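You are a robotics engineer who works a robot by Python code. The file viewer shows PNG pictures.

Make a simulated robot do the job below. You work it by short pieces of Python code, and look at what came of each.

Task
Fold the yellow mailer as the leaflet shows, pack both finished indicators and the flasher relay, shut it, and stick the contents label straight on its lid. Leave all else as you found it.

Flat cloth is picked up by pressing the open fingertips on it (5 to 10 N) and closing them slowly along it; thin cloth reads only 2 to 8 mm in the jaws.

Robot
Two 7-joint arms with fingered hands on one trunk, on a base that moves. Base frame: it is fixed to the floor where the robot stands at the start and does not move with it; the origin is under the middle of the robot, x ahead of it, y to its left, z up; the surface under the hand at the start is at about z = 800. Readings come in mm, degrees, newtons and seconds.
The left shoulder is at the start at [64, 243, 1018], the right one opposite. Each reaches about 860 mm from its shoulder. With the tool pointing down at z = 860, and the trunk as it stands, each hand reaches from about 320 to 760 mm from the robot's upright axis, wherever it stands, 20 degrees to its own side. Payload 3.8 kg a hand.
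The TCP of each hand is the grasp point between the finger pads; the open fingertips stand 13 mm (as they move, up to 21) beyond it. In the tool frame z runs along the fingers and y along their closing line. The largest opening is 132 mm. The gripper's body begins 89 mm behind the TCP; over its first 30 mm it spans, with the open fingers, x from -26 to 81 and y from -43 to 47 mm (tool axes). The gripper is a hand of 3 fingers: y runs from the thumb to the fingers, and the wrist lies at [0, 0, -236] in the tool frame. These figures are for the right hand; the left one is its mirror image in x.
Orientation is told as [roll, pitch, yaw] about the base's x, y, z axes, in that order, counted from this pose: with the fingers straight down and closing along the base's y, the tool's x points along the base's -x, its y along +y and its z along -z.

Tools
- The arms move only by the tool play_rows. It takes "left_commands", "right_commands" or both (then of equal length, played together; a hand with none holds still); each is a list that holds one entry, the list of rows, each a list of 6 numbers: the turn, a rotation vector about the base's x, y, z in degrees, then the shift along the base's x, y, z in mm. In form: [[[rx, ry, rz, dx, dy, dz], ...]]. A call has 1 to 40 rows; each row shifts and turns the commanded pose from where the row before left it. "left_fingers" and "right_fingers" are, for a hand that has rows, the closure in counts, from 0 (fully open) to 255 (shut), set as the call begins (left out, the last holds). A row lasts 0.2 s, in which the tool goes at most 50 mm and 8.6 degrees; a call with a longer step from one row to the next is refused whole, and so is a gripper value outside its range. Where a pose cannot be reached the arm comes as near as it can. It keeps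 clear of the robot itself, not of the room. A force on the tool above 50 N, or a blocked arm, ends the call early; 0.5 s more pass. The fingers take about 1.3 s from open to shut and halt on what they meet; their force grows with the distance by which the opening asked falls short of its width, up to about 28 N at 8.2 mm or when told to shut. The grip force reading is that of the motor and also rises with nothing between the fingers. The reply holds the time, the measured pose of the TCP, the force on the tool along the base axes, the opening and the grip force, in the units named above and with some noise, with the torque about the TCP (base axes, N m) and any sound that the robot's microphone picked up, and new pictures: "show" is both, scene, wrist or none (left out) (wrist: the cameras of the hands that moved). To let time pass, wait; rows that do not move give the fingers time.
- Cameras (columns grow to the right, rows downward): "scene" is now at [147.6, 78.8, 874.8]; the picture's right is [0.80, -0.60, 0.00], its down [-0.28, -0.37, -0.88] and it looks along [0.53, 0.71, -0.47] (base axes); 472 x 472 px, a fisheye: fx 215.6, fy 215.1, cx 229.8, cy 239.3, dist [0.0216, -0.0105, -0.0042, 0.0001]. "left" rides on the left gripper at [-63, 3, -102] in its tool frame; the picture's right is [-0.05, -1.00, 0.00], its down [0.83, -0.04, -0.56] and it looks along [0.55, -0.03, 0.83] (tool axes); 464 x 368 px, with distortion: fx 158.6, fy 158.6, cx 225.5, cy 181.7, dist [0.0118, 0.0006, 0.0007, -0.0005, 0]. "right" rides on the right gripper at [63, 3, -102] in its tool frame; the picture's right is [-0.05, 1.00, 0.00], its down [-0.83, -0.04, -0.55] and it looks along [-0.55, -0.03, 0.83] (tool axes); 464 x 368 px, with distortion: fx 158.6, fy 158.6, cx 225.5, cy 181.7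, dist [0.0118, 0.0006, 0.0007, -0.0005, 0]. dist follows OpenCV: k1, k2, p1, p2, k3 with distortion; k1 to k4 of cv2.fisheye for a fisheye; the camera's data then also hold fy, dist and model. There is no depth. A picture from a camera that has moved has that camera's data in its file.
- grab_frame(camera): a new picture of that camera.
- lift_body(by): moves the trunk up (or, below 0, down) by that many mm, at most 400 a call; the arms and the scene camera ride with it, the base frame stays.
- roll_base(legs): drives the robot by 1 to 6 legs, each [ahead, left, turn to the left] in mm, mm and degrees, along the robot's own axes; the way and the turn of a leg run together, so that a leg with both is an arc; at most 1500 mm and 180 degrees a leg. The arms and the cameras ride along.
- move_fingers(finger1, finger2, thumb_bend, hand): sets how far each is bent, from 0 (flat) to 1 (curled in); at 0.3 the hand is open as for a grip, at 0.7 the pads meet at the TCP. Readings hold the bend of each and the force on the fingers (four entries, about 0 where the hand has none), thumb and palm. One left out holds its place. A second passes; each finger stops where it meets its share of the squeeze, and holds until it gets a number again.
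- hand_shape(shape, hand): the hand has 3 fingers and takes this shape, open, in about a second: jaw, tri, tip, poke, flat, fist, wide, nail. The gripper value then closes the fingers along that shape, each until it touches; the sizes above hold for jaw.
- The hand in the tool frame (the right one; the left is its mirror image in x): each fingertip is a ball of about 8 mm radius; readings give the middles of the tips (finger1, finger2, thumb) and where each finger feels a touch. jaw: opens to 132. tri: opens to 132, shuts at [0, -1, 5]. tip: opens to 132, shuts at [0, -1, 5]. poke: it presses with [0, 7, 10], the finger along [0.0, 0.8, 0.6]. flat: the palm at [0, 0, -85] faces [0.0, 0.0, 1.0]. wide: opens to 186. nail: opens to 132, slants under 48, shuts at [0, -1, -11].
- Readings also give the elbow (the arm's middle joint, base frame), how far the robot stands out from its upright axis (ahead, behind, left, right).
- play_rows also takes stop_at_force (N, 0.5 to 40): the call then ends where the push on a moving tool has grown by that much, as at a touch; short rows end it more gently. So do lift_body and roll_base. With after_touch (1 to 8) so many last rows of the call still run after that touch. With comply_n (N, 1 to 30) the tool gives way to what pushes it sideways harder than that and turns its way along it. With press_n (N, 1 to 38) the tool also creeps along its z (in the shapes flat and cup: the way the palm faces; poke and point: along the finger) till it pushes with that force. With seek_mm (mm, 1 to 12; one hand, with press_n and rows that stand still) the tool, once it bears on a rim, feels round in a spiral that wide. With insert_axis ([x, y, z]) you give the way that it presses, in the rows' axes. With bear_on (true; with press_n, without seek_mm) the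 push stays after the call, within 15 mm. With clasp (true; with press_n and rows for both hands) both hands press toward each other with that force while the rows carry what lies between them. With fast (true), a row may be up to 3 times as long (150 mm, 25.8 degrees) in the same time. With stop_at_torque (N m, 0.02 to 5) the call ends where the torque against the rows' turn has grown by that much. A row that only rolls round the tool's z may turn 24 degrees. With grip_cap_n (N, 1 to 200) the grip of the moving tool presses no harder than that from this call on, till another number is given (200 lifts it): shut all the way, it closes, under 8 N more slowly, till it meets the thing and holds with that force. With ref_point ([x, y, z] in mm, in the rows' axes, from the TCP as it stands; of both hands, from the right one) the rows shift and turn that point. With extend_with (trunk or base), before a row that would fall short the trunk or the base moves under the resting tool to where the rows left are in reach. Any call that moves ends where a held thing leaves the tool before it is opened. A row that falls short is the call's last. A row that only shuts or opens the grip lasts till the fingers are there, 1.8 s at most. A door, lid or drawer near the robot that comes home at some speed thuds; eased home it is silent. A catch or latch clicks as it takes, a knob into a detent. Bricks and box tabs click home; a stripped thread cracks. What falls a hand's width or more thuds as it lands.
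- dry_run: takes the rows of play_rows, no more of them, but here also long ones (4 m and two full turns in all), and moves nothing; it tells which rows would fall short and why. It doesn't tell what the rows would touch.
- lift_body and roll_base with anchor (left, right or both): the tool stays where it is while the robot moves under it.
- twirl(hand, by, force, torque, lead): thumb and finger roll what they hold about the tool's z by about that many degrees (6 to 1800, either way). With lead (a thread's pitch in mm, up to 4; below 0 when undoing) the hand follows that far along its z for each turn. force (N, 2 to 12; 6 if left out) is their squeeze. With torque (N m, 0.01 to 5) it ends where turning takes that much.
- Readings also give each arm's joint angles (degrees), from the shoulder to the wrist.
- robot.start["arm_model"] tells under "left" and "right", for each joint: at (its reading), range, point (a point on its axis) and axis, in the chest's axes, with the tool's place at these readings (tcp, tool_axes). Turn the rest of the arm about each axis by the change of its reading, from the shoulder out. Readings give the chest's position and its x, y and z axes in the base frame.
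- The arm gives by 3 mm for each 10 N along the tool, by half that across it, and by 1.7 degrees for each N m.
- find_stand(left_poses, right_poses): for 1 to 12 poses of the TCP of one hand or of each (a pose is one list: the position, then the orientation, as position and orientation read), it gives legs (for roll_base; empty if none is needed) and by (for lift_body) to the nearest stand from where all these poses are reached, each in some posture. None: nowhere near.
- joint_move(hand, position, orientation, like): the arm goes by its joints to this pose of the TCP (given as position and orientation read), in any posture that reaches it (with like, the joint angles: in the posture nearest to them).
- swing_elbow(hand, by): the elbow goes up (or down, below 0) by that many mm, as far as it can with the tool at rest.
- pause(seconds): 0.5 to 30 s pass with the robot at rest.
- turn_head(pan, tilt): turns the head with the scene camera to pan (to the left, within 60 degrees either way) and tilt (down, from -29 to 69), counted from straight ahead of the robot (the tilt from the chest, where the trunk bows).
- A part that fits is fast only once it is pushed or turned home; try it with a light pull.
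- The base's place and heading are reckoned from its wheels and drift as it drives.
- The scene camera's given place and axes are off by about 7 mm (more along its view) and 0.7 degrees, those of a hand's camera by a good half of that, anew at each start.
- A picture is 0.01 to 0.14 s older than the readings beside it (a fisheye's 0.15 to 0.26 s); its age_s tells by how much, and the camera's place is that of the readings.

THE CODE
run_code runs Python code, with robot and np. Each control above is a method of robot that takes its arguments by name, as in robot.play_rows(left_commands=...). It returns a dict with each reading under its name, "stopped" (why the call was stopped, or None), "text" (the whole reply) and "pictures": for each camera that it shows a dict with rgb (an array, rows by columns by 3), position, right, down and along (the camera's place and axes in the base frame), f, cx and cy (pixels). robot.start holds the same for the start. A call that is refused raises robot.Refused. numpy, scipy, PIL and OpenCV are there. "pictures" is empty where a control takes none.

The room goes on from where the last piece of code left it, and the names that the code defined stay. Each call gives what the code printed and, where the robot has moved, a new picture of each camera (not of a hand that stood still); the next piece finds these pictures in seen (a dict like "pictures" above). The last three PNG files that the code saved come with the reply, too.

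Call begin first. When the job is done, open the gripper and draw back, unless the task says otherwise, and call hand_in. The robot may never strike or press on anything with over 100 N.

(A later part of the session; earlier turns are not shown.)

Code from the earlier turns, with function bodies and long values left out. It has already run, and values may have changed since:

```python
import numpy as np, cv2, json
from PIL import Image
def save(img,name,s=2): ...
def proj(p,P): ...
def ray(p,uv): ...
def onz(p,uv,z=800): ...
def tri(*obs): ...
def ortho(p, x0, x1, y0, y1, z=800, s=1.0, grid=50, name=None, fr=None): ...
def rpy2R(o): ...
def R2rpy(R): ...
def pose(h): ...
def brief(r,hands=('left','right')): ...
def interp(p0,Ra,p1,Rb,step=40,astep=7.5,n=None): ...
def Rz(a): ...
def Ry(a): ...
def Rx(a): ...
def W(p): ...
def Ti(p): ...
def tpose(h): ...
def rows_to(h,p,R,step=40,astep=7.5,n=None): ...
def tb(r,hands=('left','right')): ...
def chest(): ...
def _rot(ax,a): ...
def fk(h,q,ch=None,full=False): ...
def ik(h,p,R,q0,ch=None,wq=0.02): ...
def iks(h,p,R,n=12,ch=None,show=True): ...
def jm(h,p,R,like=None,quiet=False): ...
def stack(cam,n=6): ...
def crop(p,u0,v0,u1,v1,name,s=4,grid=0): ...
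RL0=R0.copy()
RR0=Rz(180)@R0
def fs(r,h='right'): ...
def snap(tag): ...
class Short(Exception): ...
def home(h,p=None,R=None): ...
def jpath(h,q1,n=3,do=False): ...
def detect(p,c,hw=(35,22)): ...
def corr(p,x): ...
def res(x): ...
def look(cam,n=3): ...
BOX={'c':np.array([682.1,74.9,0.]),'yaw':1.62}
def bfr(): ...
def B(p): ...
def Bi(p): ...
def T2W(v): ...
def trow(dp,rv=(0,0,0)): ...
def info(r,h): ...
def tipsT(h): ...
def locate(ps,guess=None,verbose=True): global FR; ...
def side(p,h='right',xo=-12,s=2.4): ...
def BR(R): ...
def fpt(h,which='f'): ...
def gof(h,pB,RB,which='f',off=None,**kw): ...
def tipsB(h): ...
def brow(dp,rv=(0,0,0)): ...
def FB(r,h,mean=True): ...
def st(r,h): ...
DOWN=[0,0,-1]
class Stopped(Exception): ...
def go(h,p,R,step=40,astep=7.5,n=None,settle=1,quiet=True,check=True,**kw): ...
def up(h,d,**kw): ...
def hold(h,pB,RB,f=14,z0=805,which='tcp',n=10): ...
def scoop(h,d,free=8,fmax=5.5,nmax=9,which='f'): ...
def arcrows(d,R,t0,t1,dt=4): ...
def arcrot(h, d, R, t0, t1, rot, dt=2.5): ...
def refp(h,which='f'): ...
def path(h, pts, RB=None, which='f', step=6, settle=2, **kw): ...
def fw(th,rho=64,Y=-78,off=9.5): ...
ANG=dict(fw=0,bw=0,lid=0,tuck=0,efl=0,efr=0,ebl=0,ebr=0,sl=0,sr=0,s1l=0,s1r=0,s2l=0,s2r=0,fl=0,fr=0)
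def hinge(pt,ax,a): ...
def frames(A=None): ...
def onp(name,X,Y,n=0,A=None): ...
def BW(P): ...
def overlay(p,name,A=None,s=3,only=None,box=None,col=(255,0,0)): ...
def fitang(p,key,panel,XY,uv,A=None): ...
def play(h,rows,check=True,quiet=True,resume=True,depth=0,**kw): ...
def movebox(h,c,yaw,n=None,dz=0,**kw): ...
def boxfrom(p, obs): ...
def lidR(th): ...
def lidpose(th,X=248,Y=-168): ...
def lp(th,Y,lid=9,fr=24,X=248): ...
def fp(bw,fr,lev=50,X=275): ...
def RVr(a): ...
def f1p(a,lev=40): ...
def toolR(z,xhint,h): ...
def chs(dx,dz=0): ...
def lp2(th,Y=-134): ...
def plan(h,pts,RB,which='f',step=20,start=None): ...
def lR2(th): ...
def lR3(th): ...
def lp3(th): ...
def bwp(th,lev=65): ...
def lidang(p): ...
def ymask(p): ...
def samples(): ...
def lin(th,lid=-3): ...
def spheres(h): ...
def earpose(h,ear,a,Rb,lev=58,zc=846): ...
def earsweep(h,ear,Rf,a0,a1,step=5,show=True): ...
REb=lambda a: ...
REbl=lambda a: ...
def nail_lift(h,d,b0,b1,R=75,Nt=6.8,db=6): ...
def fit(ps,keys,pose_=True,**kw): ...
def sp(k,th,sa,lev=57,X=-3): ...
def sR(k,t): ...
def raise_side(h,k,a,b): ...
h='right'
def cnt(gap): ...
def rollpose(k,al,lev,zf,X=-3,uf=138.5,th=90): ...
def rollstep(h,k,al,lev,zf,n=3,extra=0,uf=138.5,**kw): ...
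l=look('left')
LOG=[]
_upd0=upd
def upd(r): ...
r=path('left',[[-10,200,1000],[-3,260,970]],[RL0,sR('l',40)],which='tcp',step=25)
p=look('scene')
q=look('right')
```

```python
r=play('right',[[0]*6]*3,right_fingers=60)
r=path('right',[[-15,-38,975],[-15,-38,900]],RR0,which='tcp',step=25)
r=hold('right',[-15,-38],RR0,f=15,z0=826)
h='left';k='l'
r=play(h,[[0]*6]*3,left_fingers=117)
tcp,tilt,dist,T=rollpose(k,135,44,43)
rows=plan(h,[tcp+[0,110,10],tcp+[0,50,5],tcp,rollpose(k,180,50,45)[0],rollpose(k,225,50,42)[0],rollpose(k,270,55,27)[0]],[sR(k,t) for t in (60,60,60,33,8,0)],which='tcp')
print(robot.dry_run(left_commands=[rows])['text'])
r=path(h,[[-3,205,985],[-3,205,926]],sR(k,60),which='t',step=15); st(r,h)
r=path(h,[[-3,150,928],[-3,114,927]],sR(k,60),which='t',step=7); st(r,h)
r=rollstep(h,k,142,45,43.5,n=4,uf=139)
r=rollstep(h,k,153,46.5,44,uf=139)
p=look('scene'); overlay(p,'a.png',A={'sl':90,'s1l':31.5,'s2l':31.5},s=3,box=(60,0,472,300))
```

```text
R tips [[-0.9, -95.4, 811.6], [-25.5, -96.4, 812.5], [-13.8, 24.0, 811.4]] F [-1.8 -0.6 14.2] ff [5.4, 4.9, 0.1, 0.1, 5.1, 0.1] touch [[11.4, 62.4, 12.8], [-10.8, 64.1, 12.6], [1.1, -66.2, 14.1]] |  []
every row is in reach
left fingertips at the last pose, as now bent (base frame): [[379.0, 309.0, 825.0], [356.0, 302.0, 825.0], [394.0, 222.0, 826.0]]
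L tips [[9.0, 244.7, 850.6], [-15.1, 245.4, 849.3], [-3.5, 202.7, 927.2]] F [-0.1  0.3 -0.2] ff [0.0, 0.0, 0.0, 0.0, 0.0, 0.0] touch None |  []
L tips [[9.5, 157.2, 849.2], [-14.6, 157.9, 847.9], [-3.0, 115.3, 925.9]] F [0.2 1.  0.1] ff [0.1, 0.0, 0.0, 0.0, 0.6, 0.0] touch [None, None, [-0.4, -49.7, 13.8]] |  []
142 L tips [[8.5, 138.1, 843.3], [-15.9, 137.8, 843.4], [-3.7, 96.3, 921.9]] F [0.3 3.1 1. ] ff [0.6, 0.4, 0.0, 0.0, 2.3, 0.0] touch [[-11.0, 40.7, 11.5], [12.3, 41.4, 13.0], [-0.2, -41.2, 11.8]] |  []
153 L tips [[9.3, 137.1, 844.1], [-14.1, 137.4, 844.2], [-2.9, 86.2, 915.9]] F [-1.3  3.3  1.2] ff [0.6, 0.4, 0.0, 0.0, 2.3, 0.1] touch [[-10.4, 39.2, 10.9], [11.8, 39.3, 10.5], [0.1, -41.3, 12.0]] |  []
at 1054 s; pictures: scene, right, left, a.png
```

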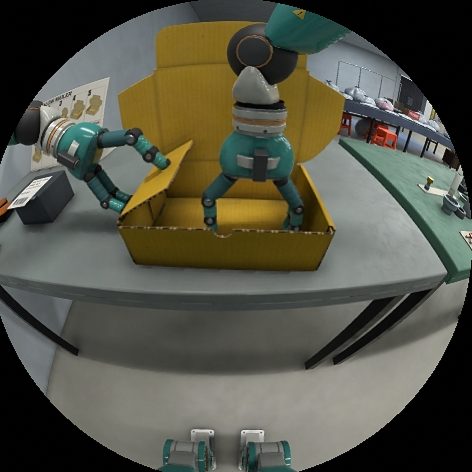

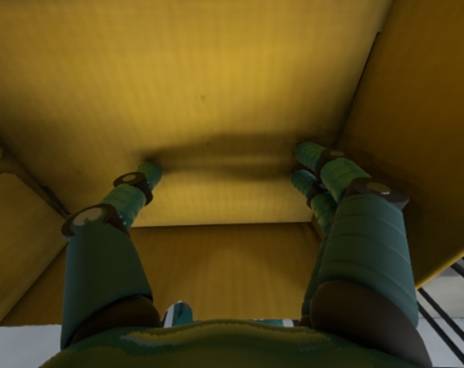

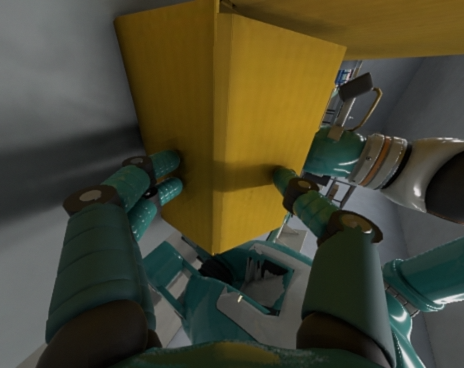

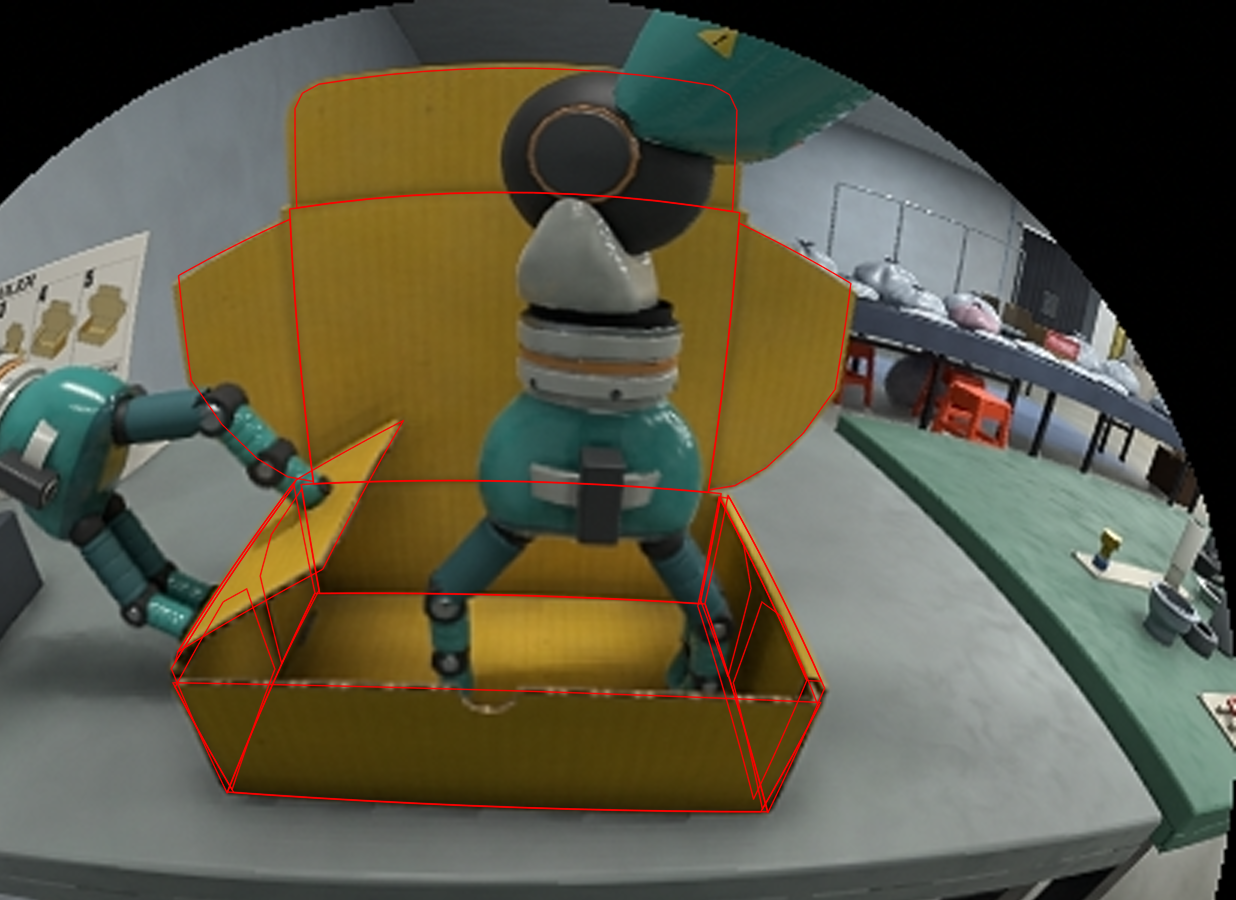

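```python
for al,lev,zf in [(165,48,45),(177,50,45),(189,50,45),(200,50,45),(211,50,44)]:
    r=rollstep(h,k,al,lev,zf,uf=139.5)
p=look('scene'); overlay(p,'a.png',A={'sl':90,'s1l':60,'s2l':60},s=3,box=(60,0,472,300))
```

```text
165 L tips [[10.0, 137.6, 846.5], [-14.7, 137.7, 847.6], [-2.1, 82.2, 907.7]] F [-1.2  1.1  1.4] ff [0.6, 0.6, 0.0, 0.1, 2.2, 0.0] touch [[-12.3, 34.6, 11.4], [12.0, 34.6, 10.7], [0.5, -37.8, 10.8]] |  []
177 L tips [[8.8, 139.0, 845.2], [-15.3, 139.4, 845.5], [-3.3, 75.0, 898.4]] F [0.2 2.1 2.1] ff [0.1, 0.1, 0.1, 0.0, 1.9, 0.0] touch [None, None, [-0.1, -37.9, 9.7]] |  []
189 L tips [[8.6, 137.8, 846.8], [-15.8, 137.6, 846.9], [-3.6, 74.0, 886.9]] F [-0.7  2.1  2.2] ff [1.3, 1.4, 0.1, 0.0, 2.1, 0.0] touch [[-12.2, 31.8, 7.5], [12.3, 31.1, 8.4], [0.4, -32.8, 10.6]] |  []
200 L tips [[9.0, 138.4, 842.4], [-14.3, 138.9, 843.1], [-2.8, 72.9, 874.0]] F [-0.8  2.6  3.8] ff [0.8, 0.5, 0.0, 0.0, 1.8, 0.0] touch [[-12.5, 30.3, 8.2], [12.9, 28.9, 7.7], [0.9, -31.4, 9.0]] |  []
211 L tips [[10.2, 138.3, 845.3], [-14.2, 138.8, 844.5], [-2.6, 75.7, 866.2]] F [1.1 1.5 1.4] ff [1.0, 1.2, 0.1, 0.1, 1.7, 0.0] touch [[-12.0, 25.8, 6.7], [11.7, 26.4, 6.4], [-0.6, -27.8, 8.5]] |  []
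at 1061 s; pictures: scene, left, a.png
```

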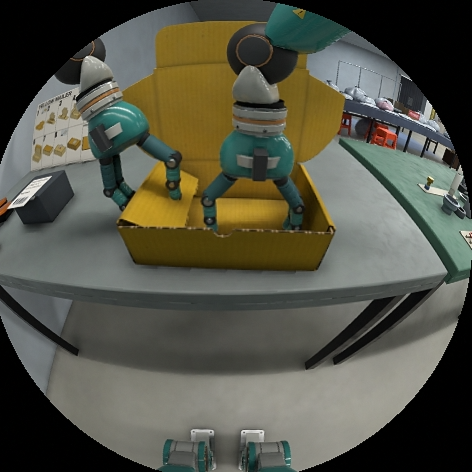

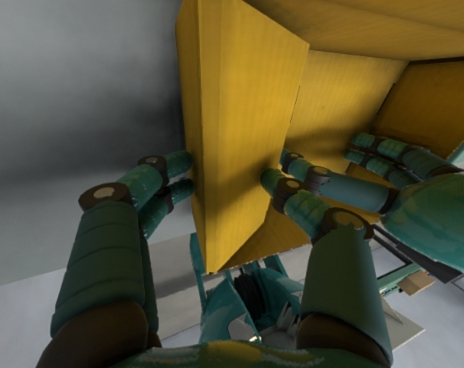

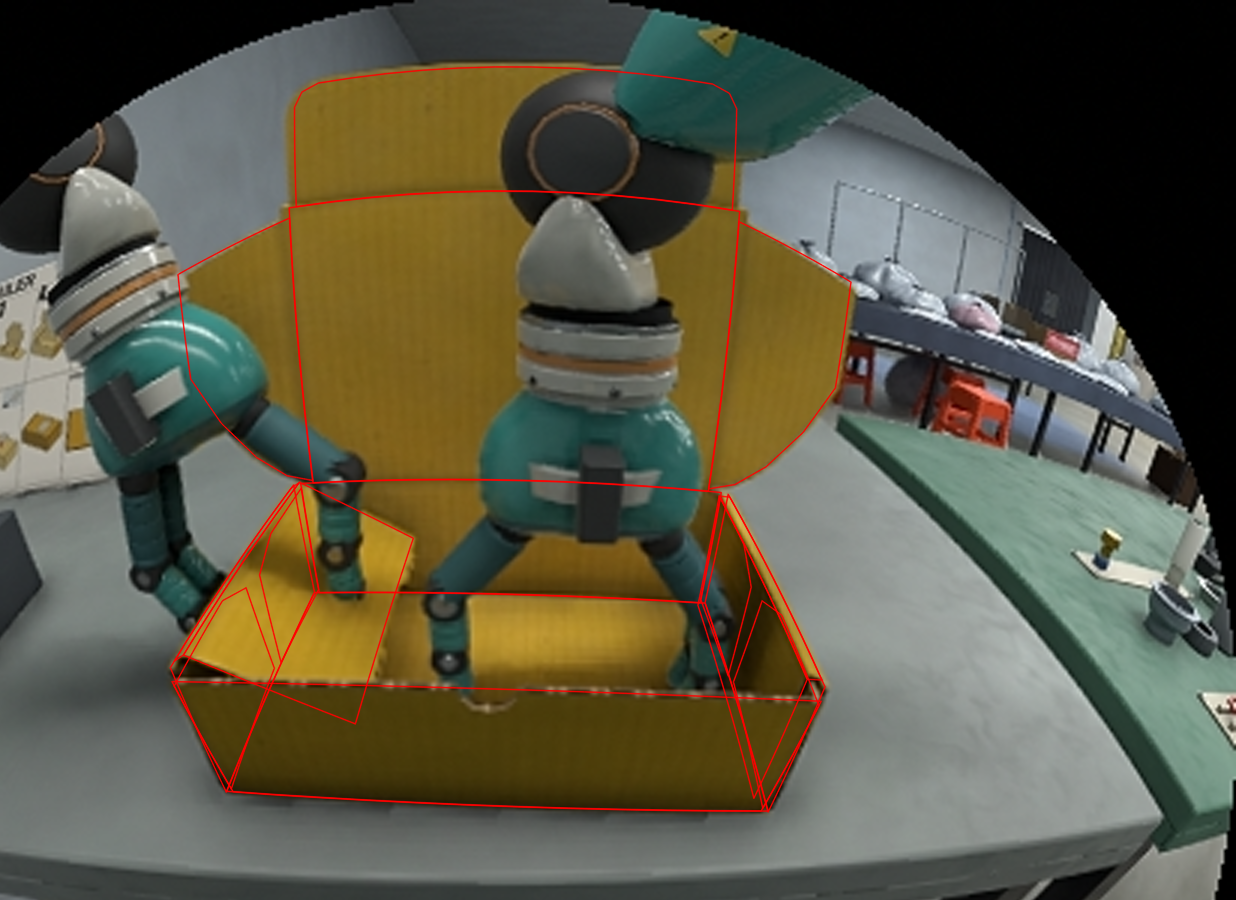

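```python
for al,lev,zf in [(222,50,42),(233,51,39),(244,52,36),(253,53,33),(261,54,30),(268,55,28)]:
    r=rollstep(h,k,al,lev,zf,uf=139,grip_cap_n=20)
r=play(h,[[0]*6]*5,left_fingers=255,grip_cap_n=20); fs(r,h); st(r,h)
q=look('right'); Image.fromarray(cv2.resize(q['rgb'][80:300,0:164],None,fx=4,fy=4,interpolation=cv2.INTER_CUBIC)).save('b.png')
for c in (232,222,205,180):
    r=play(h,[[0]*6]*3,left_fingers=c); fs(r,h)
q=look('right'); Image.fromarray(cv2.resize(q['rgb'][80:300,0:164],None,fx=4,fy=4,interpolation=cv2.INTER_CUBIC)).save('c.png')
```

```text
222 L tips [[9.2, 137.6, 842.5], [-14.7, 137.4, 842.6], [-2.7, 79.5, 858.6]] F [1.1 1.8 4.2] ff [1.7, 1.8, 0.0, 0.0, 2.0, 0.0] touch [[-10.4, 23.1, 5.6], [12.5, 23.3, 5.9], [0.1, -24.1, 8.0]] |  []
233 L tips [[8.2, 136.9, 837.7], [-16.5, 136.8, 838.8], [-3.8, 86.8, 846.0]] F [1.2 2.5 3.2] ff [1.8, 1.9, 0.0, 0.0, 1.8, 0.0] touch [[-12.1, 18.6, 6.2], [12.2, 19.3, 6.3], [1.0, -17.8, 6.6]] |  []
244 L tips [[8.6, 138.0, 835.4], [-15.1, 137.2, 835.7], [-3.2, 91.7, 839.6]] F [-0.  3.  4.] ff [0.6, 1.6, 0.0, 0.0, 1.3, 0.1] touch [[-11.7, 15.9, 4.8], [12.0, 15.0, 5.1], [0.6, -15.5, 6.8]] |  []
253 L tips [[10.1, 138.8, 834.0], [-14.6, 138.3, 832.9], [-2.0, 98.1, 834.4]] F [-1.   3.5  4.6] ff [1.0, 1.1, 0.0, 0.0, 1.2, 0.0] touch [[-10.7, 12.1, 5.5], [11.1, 12.8, 5.1], [0.1, -12.7, 6.5]] |  []
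261 L tips [[8.8, 137.3, 832.6], [-15.4, 137.3, 832.6], [-3.1, 106.2, 833.6]] F [0.1 1.9 7. ] ff [6.0, 6.1, 0.1, 0.0, 10.7, 0.0] touch [[-12.1, 10.0, 3.7], [11.2, 9.3, 4.1], [0.2, -8.3, 4.1]] |  []
268 L tips [[9.2, 137.7, 832.0], [-14.8, 137.3, 831.7], [-2.3, 108.6, 832.5]] F [-0.7 -0.9 15.7] ff [8.3, 9.0, 0.0, 0.1, 19.9, 0.0] touch [[-11.6, 10.1, 3.4], [11.7, 9.7, 2.8], [-0.5, -7.2, 3.3]] |  []
jaw [[-12.3, 14.1, 3.0], [11.8, 13.5, 2.7], [-0.2, -12.7, 1.0]] [0.67, 0.67, 0.65] [7.9, 8.6, 0.0, 0.0, 18.3, 0.0] 20.4 20.1 None
L tips [[10.0, 135.7, 831.7], [-14.1, 135.2, 831.9], [-2.2, 108.9, 831.3]] F [-0.5 -0.5 14.1] ff [7.9, 8.6, 0.0, 0.0, 18.3, 0.0] touch [[-11.5, 8.9, 3.5], [12.1, 8.3, 3.4], [0.2, -6.8, 3.3]] |  []
jaw [[-12.7, 11.5, 4.3], [11.3, 11.2, 3.9], [0.8, -12.6, 3.6]] [0.68, 0.68, 0.66] [1.6, 1.8, 0.0, 0.0, 0.8, 0.1] 14.3 7.6 None
jaw [[-12.5, 14.2, 4.0], [11.8, 14.4, 4.1], [-0.8, -14.2, 2.3]] [0.67, 0.67, 0.65] [0.3, 0.5, 0.1, 0.0, 0.0, 0.0] 15.7 0.0 None
jaw [[-11.9, 21.1, 4.7], [11.9, 21.1, 5.2], [0.0, -21.4, 3.7]] [0.62, 0.62, 0.62] [0.0, 0.1, 0.0, 0.1, 0.0, 0.0] 25.7 0.1 None
jaw [[-12.7, 27.4, 4.7], [11.4, 28.6, 4.9], [0.1, -28.2, 4.4]] [0.58, 0.58, 0.58] [0.0, 0.1, 0.0, 0.0, 0.0, 0.0] 39.3 0.1 None
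at 1077 s; pictures: scene, left, b.png, c.png
```

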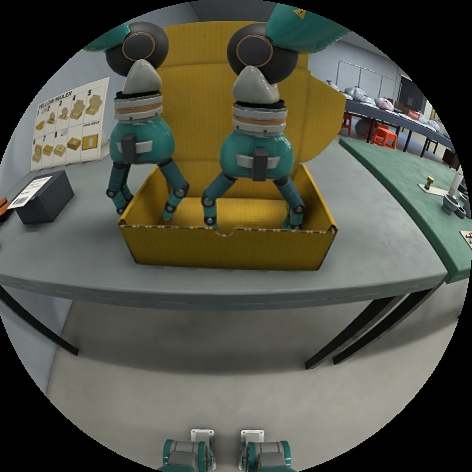

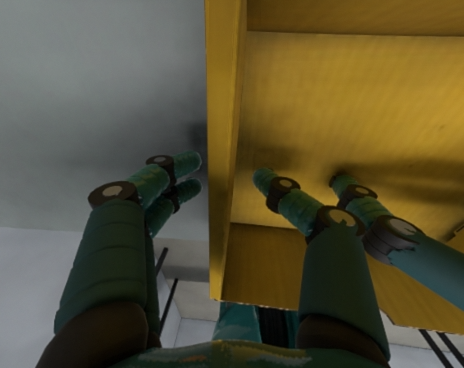

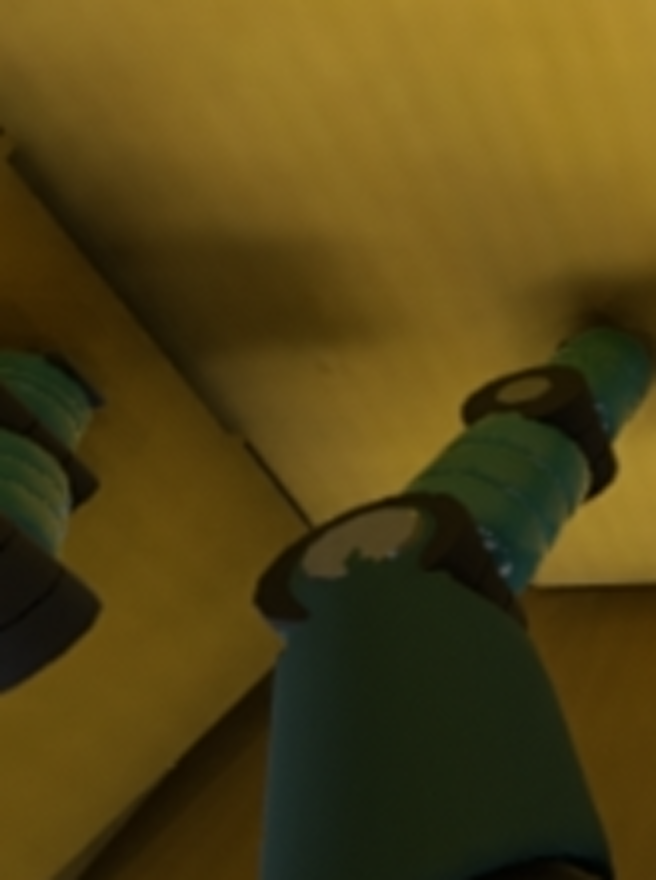

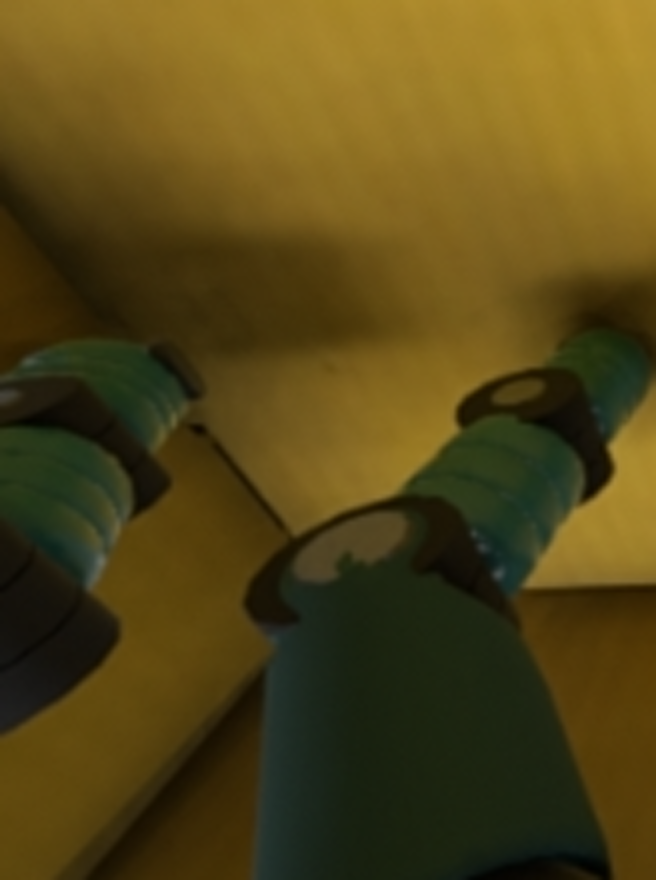

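```python
r=gof(h,[-3,126,832],RL0,which='tcp',n=2,settle=1)
r=play(h,[[0]*6]*3,left_fingers=222)
r=play(h,[[0]*6]*5,left_fingers=255,grip_cap_n=15); fs(r,h); st(r,h)
r=play(h,[[0]*6]*4,left_fingers=180)
ANG.update(sl=90,s1l=90,s2l=90)
r=play('left',[[0,0,0,0,0,15]]*8+[[0]*6]); 
r=path('left',[[-15,170,985]],RL0,which='tcp',step=20)
r=play('right',[[0,0,0,0,0,4]]*3+[[0,0,0,0,0,25]]*3+[[0]*6]); st(r,'right')
r=path('right',[[-15,-20,890]],RR0,which='tcp',step=20)
q=look('right'); Image.fromarray(cv2.resize(q['rgb'],None,fx=2.5,fy=2.5,interpolation=cv2.INTER_CUBIC)).save('b.png')
```

```text
jaw [[-12.3, 7.5, 4.5], [11.9, 7.0, 5.1], [0.5, -14.0, 3.8]] [0.71, 0.7, 0.66] [5.7, 7.5, 0.0, 0.0, 12.4, 0.0] 5.6 14.9 None
L tips [[9.0, 134.4, 820.2], [-15.2, 133.8, 819.6], [-3.7, 112.8, 820.7]] F [0.  0.2 0.2] ff [5.7, 7.5, 0.0, 0.0, 12.4, 0.0] touch [[-10.8, 0.4, 5.7], [12.1, 1.2, 5.0], [0.3, -7.6, 3.4]] |  []
R tips [[-0.3, -96.1, 892.0], [-24.7, -96.2, 891.7], [-13.0, 22.4, 892.1]] F [-0.3  0.8 -0.6] ff [0.0, 0.1, 0.0, 0.1, 0.1, 0.0] touch None |  []
at 1091 s; pictures: scene, right, left, b.png
```

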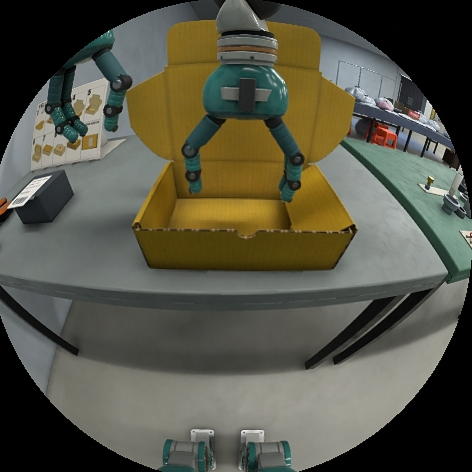

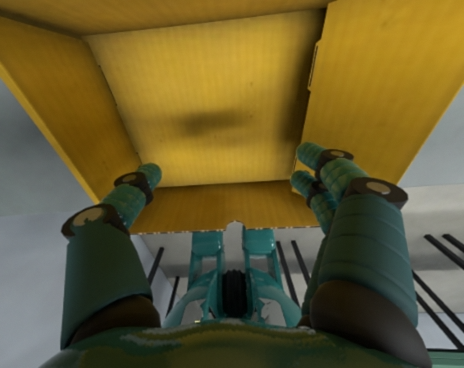

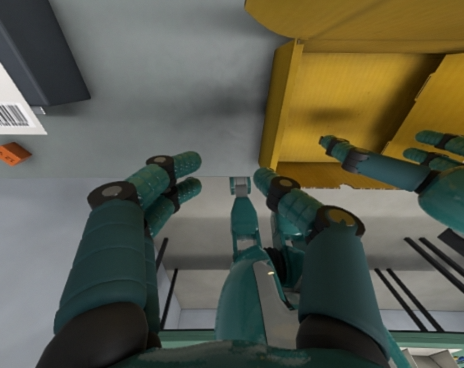

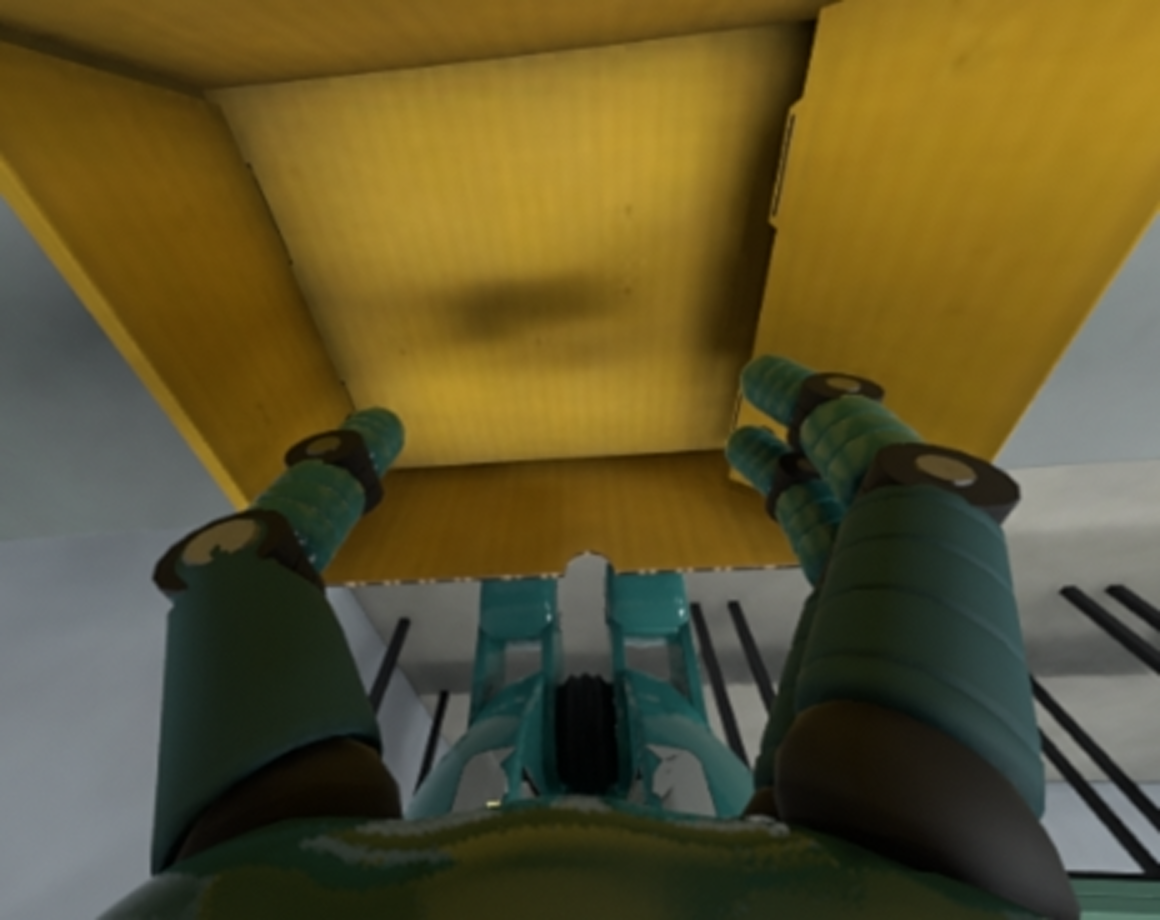

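```python
keys=set()
for t in LOG:
    for l in t.split('\n'): keys.add(l.split(':')[0][:60])
print(sorted(keys))
p=look('scene'); l=look('left'); q=look('right')
BOX['c']=np.array([442,-20,0.]); BOX['yaw']=-6
ANG.update(sr=85,s1r=72,s2r=72)
fit([p,l],['sr','fw'],pose_=True)
overlay(p,'a.png',s=3,box=(60,0,472,300)); overlay(q,'b.png',s=2.5 if False else 2,only=['base','s2r','sr','s2l','sl'])
Image.fromarray(cv2.resize(q['rgb'][20:220,0:180],None,fx=5,fy=5,interpolation=cv2.INTER_CUBIC)).save('c.png')
```

```text
['chest axes', 'chest position', 'head pan, tilt', "left joints allow a turn about the tool's z of", 'left_bend', 'left_elbow', 'left_finger forces', 'left_fingertips', 'left_grip_width', 'left_gripper_force', 'left_joint angles', 'left_mean force', 'left_orientation', 'left_position', 'left_shape', 'left_still pressing with', 'left_torque', 'left_touch', 'left_wrist_force', "right joints allow a turn about the tool's z of", 'right_bend', 'right_elbow', 'right_finger forces', 'right_fingertips', 'right_grip_width', 'right_gripper_force', 'right_joint angles', 'right_mean force', 'right_orientation', 'right_position', 'right_shape', 'right_still pressing with', 'right_torque', 'right_touch', 'right_wrist_force', 'robot x, y, heading', 'stands out', 'stopped in row 7 (right hand)', 't', 'trunk travel left (down, up)']
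fit [ 4.432e+02 -1.900e+01 -2.000e-01] {'sr': 85.0, 'fw': 86.7} n 409 med 0.43
at 1091 s; pictures: a.png, b.png, c.png
```

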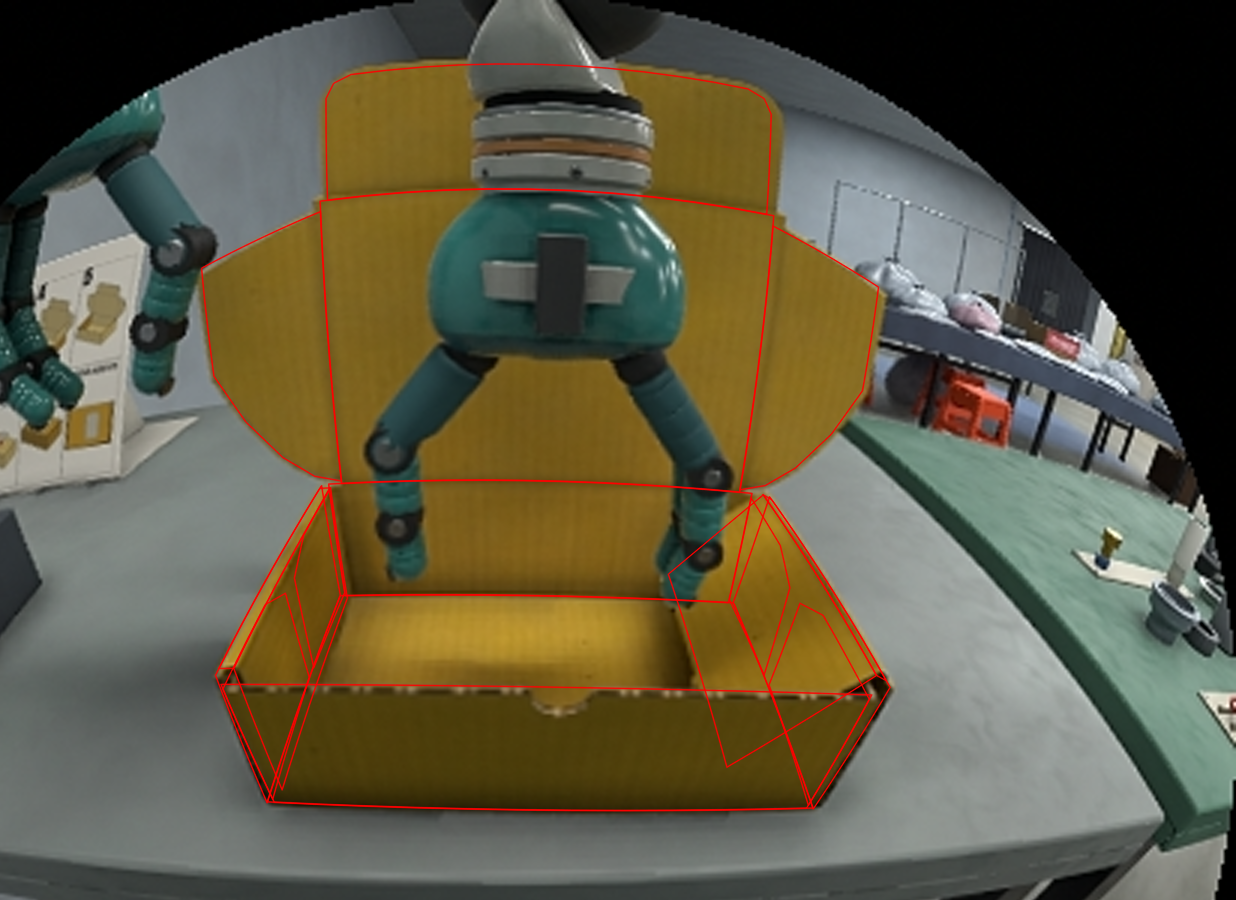

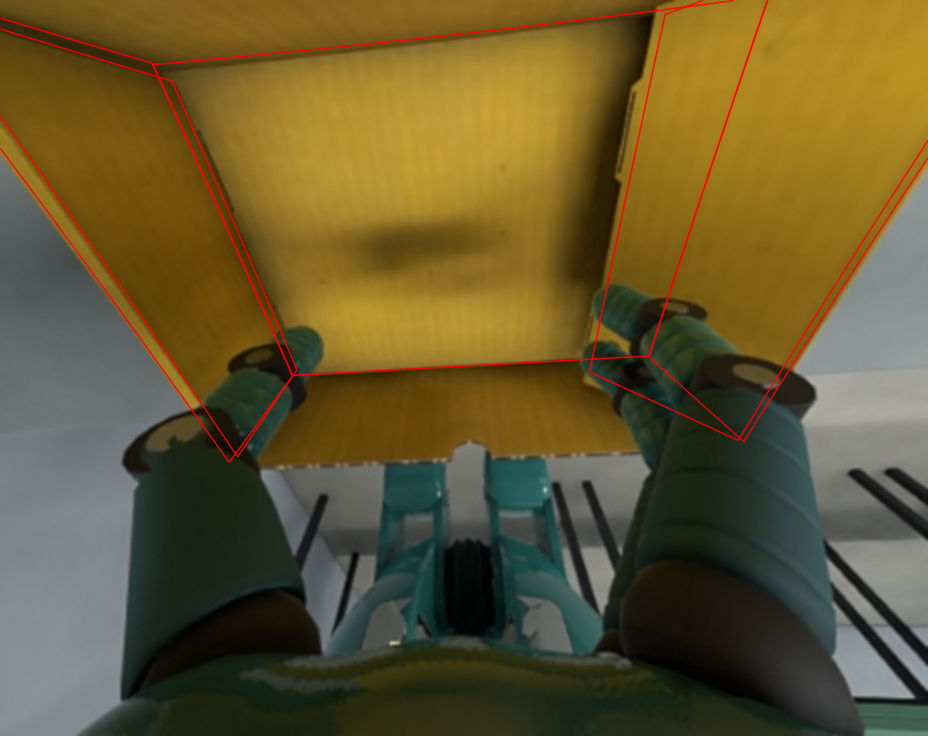

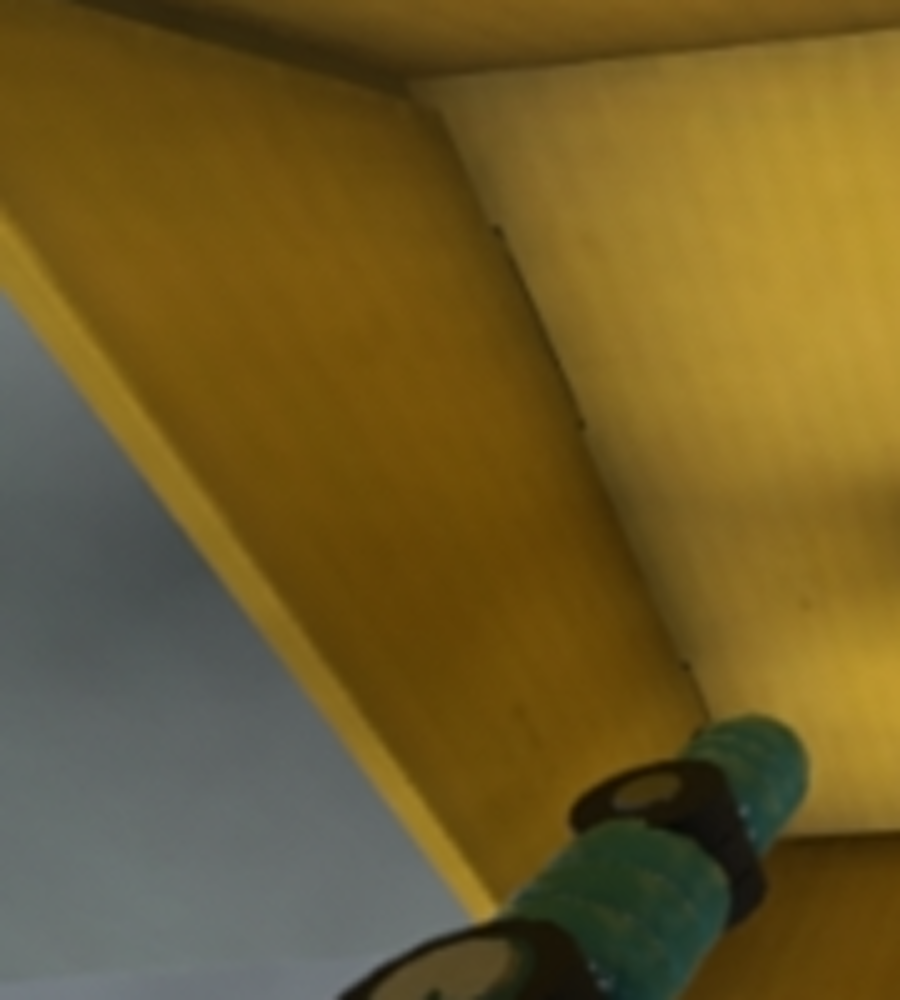

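```python
fit([p,l,q],['sr','s2r','fw'],pose_=True)
r=path('right',[[-15,0,940],[-15,-130,975]],RR0,which='tcp',step=25)
h='left'
r=play(h,[[0]*6]*2,left_fingers=140)
r=path(h,[[-3,124,960],[-3,124,900]],RL0,which='f',step=20); st(r,h)
l=look('left'); overlay(l,'a.png',s=2,only=['base','s2l','sl','s1l'])
```

```text
fit [ 4.433e+02 -1.880e+01 -2.000e-01] {'sr': 84.0, 's2r': 120.6, 'fw': 85.9} n 503 med 0.53
L tips [[9.4, 125.1, 901.4], [-15.3, 123.8, 901.0], [-2.6, 48.7, 903.2]] F [ 0.2 -0.2 -0.2] ff [0.0, 0.0, 0.0, 0.1, 0.1, 0.1] touch None |  []
at 1097 s; pictures: scene, right, left, a.png
```

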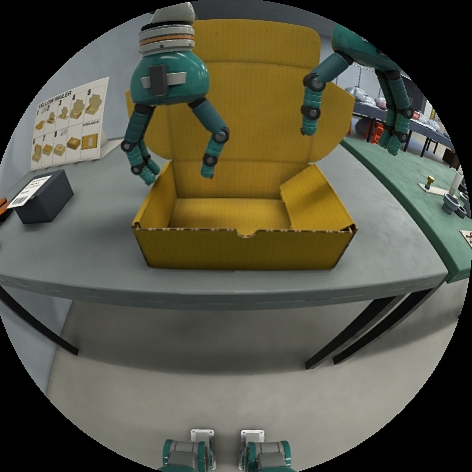

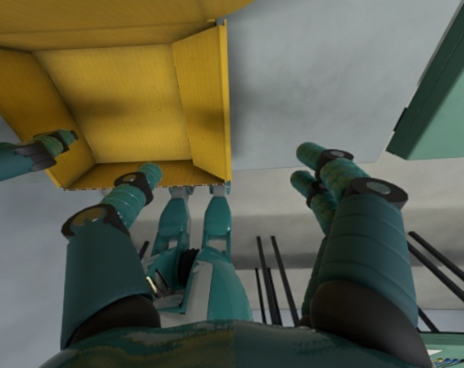

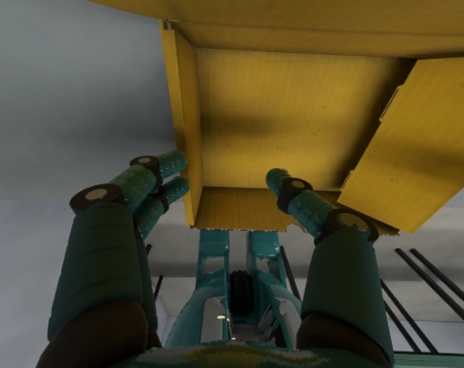

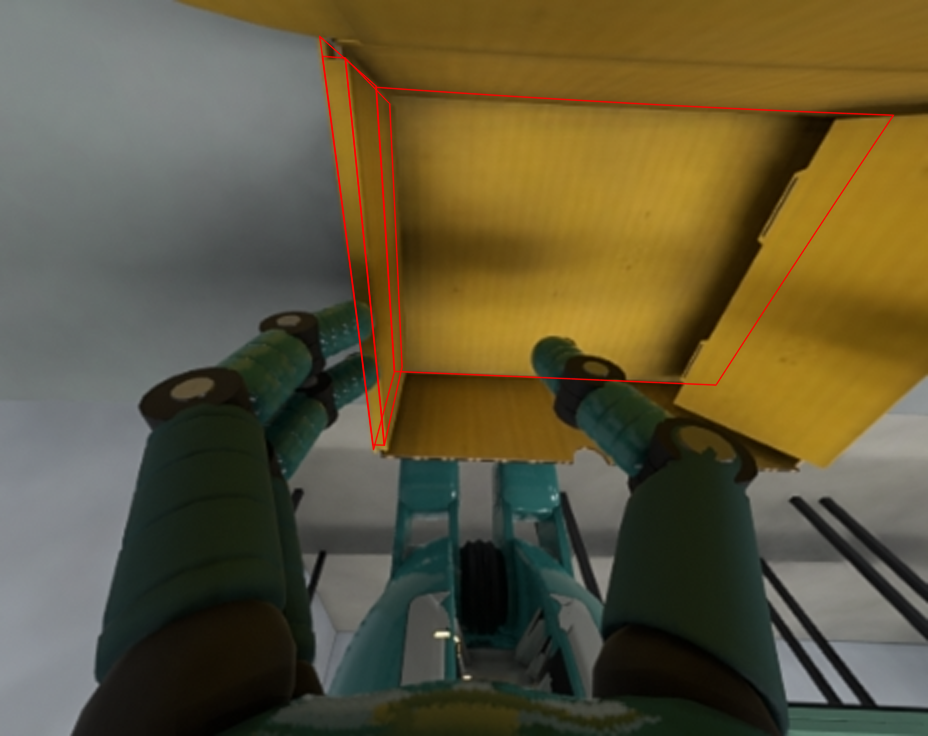

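```python
r=path(h,[[-3,123.5,894]],RL0,which='f',step=6)
r=play(h,[[0,0,0,0,0,-1]]*12,stop_at_force=1.5); st(r,h)
for f in (3,6,12):
    r=play(h,[[0]*6]*5,press_n=f,insert_axis=DOWN); st(r,h); print(Bi(Ti(r['left_position'])).round(1))
p=look('scene'); Image.fromarray(cv2.resize(p['rgb'][150:280,110:240],None,fx=7,fy=7,interpolation=cv2.INTER_CUBIC)).save('a.png')
```

```text
L tips [[8.5, 122.7, 892.1], [-15.3, 122.4, 893.0], [-3.6, 46.3, 893.9]] F [-1.  -0.3  0.7] ff [0.1, 0.0, 0.0, 0.0, 0.0, 0.0] touch None | stopped in row 4 (left hand): the force  []
L tips [[9.0, 124.6, 891.0], [-14.8, 124.4, 891.9], [-3.0, 48.2, 892.4]] F [0.1 0.1 3. ] ff [0.0, 2.4, 0.0, 0.0, 0.0, 0.1] touch [None, [12.3, 39.1, 13.2], None] |  []
[ -3.1  86.3 896.8]
L tips [[9.1, 124.5, 890.6], [-15.2, 124.4, 891.5], [-2.9, 48.1, 891.8]] F [-0.3  0.1  5.4] ff [0.0, 5.4, 0.1, 0.1, 0.0, 0.0] touch [None, [12.2, 38.0, 13.6], None] |  []
[ -3.   86.2 896.3]
  >> heard: click, click
SOUND: heard: click, click
L tips [[10.4, 122.1, 891.0], [-13.9, 122.0, 892.0], [-1.5, 45.7, 892.0]] F [-0.8  0.3 11. ] ff [3.0, 9.5, 0.1, 0.0, 0.0, 0.1] touch [[-9.6, 38.6, 15.3], [11.7, 38.1, 14.5], None] |  ['heard: click, click']
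[ -1.6  83.7 896.6]
at 1103 s; pictures: scene, left, a.png
```

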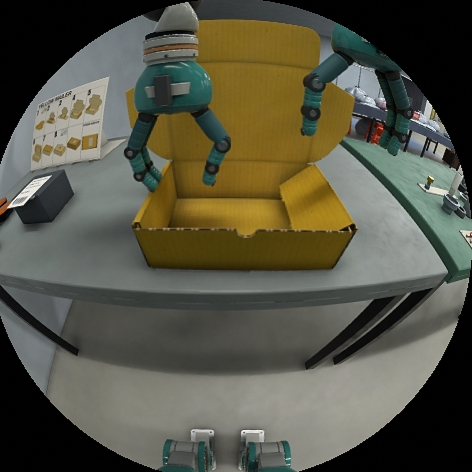

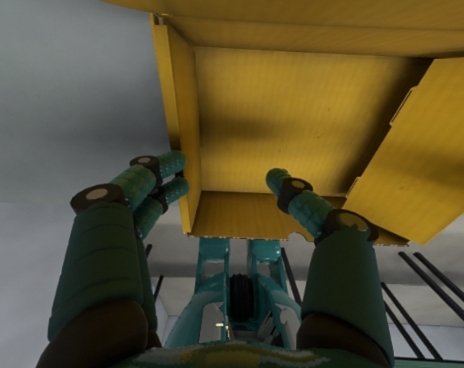

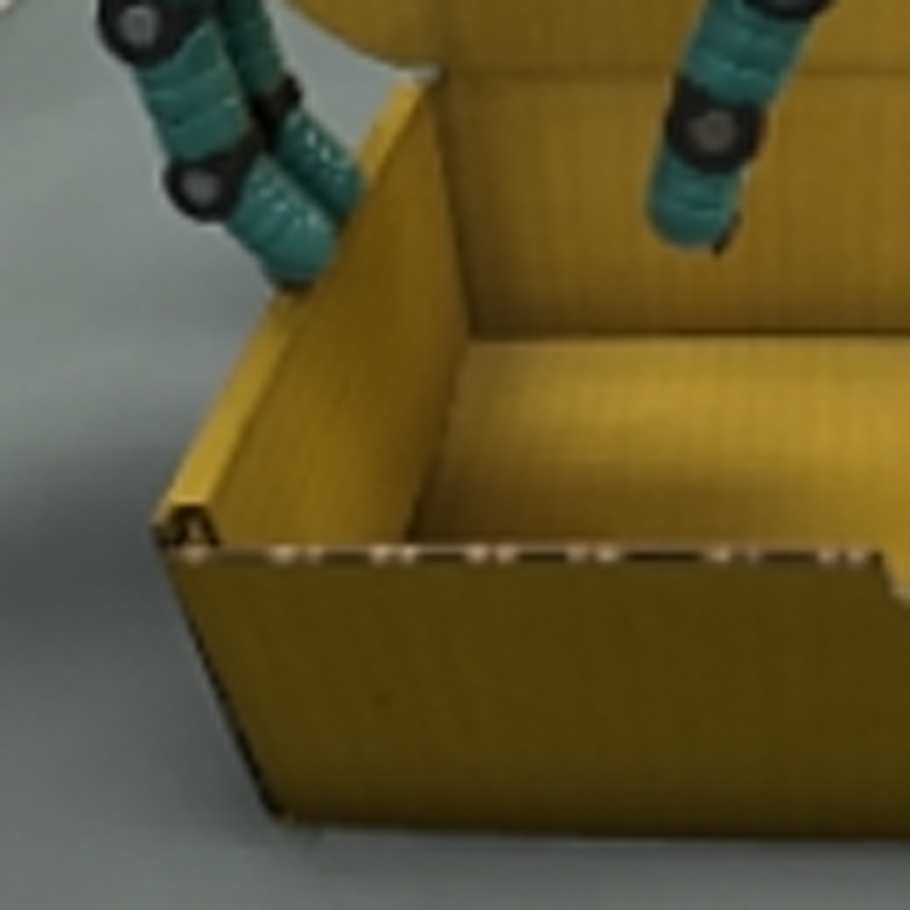

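```python
r=play(h,[[0,0,0,0,0,4]]*3+[[0,0,0,0,0,15]]+[[0]*6]); 
r=path(h,[[-15,38,915]],RL0,which='tcp',step=20)
p=look('scene'); l=look('left'); q=look('right')
ANG.update(s1r=72,s2r=72)
fit([p,l,q],['sr','fw'],pose_=True)
overlay(l,'a.png',A=[{'s1r':70,'s2r':70},{'s1r':74,'s2r':74}],s=2,only=['base','s2r','sr'])
overlay(q,'b.png',A=[{'s1r':70,'s2r':70},{'s1r':74,'s2r':74}],s=3,only=['base','s2r','sr'],box=(0,0,300,220))
```

```text
fit [442.9 -19.2  -0. ] {'sr': 84.5, 'fw': 85.4} n 478 med 0.45
at 1106 s; pictures: scene, left, a.png, b.png
```

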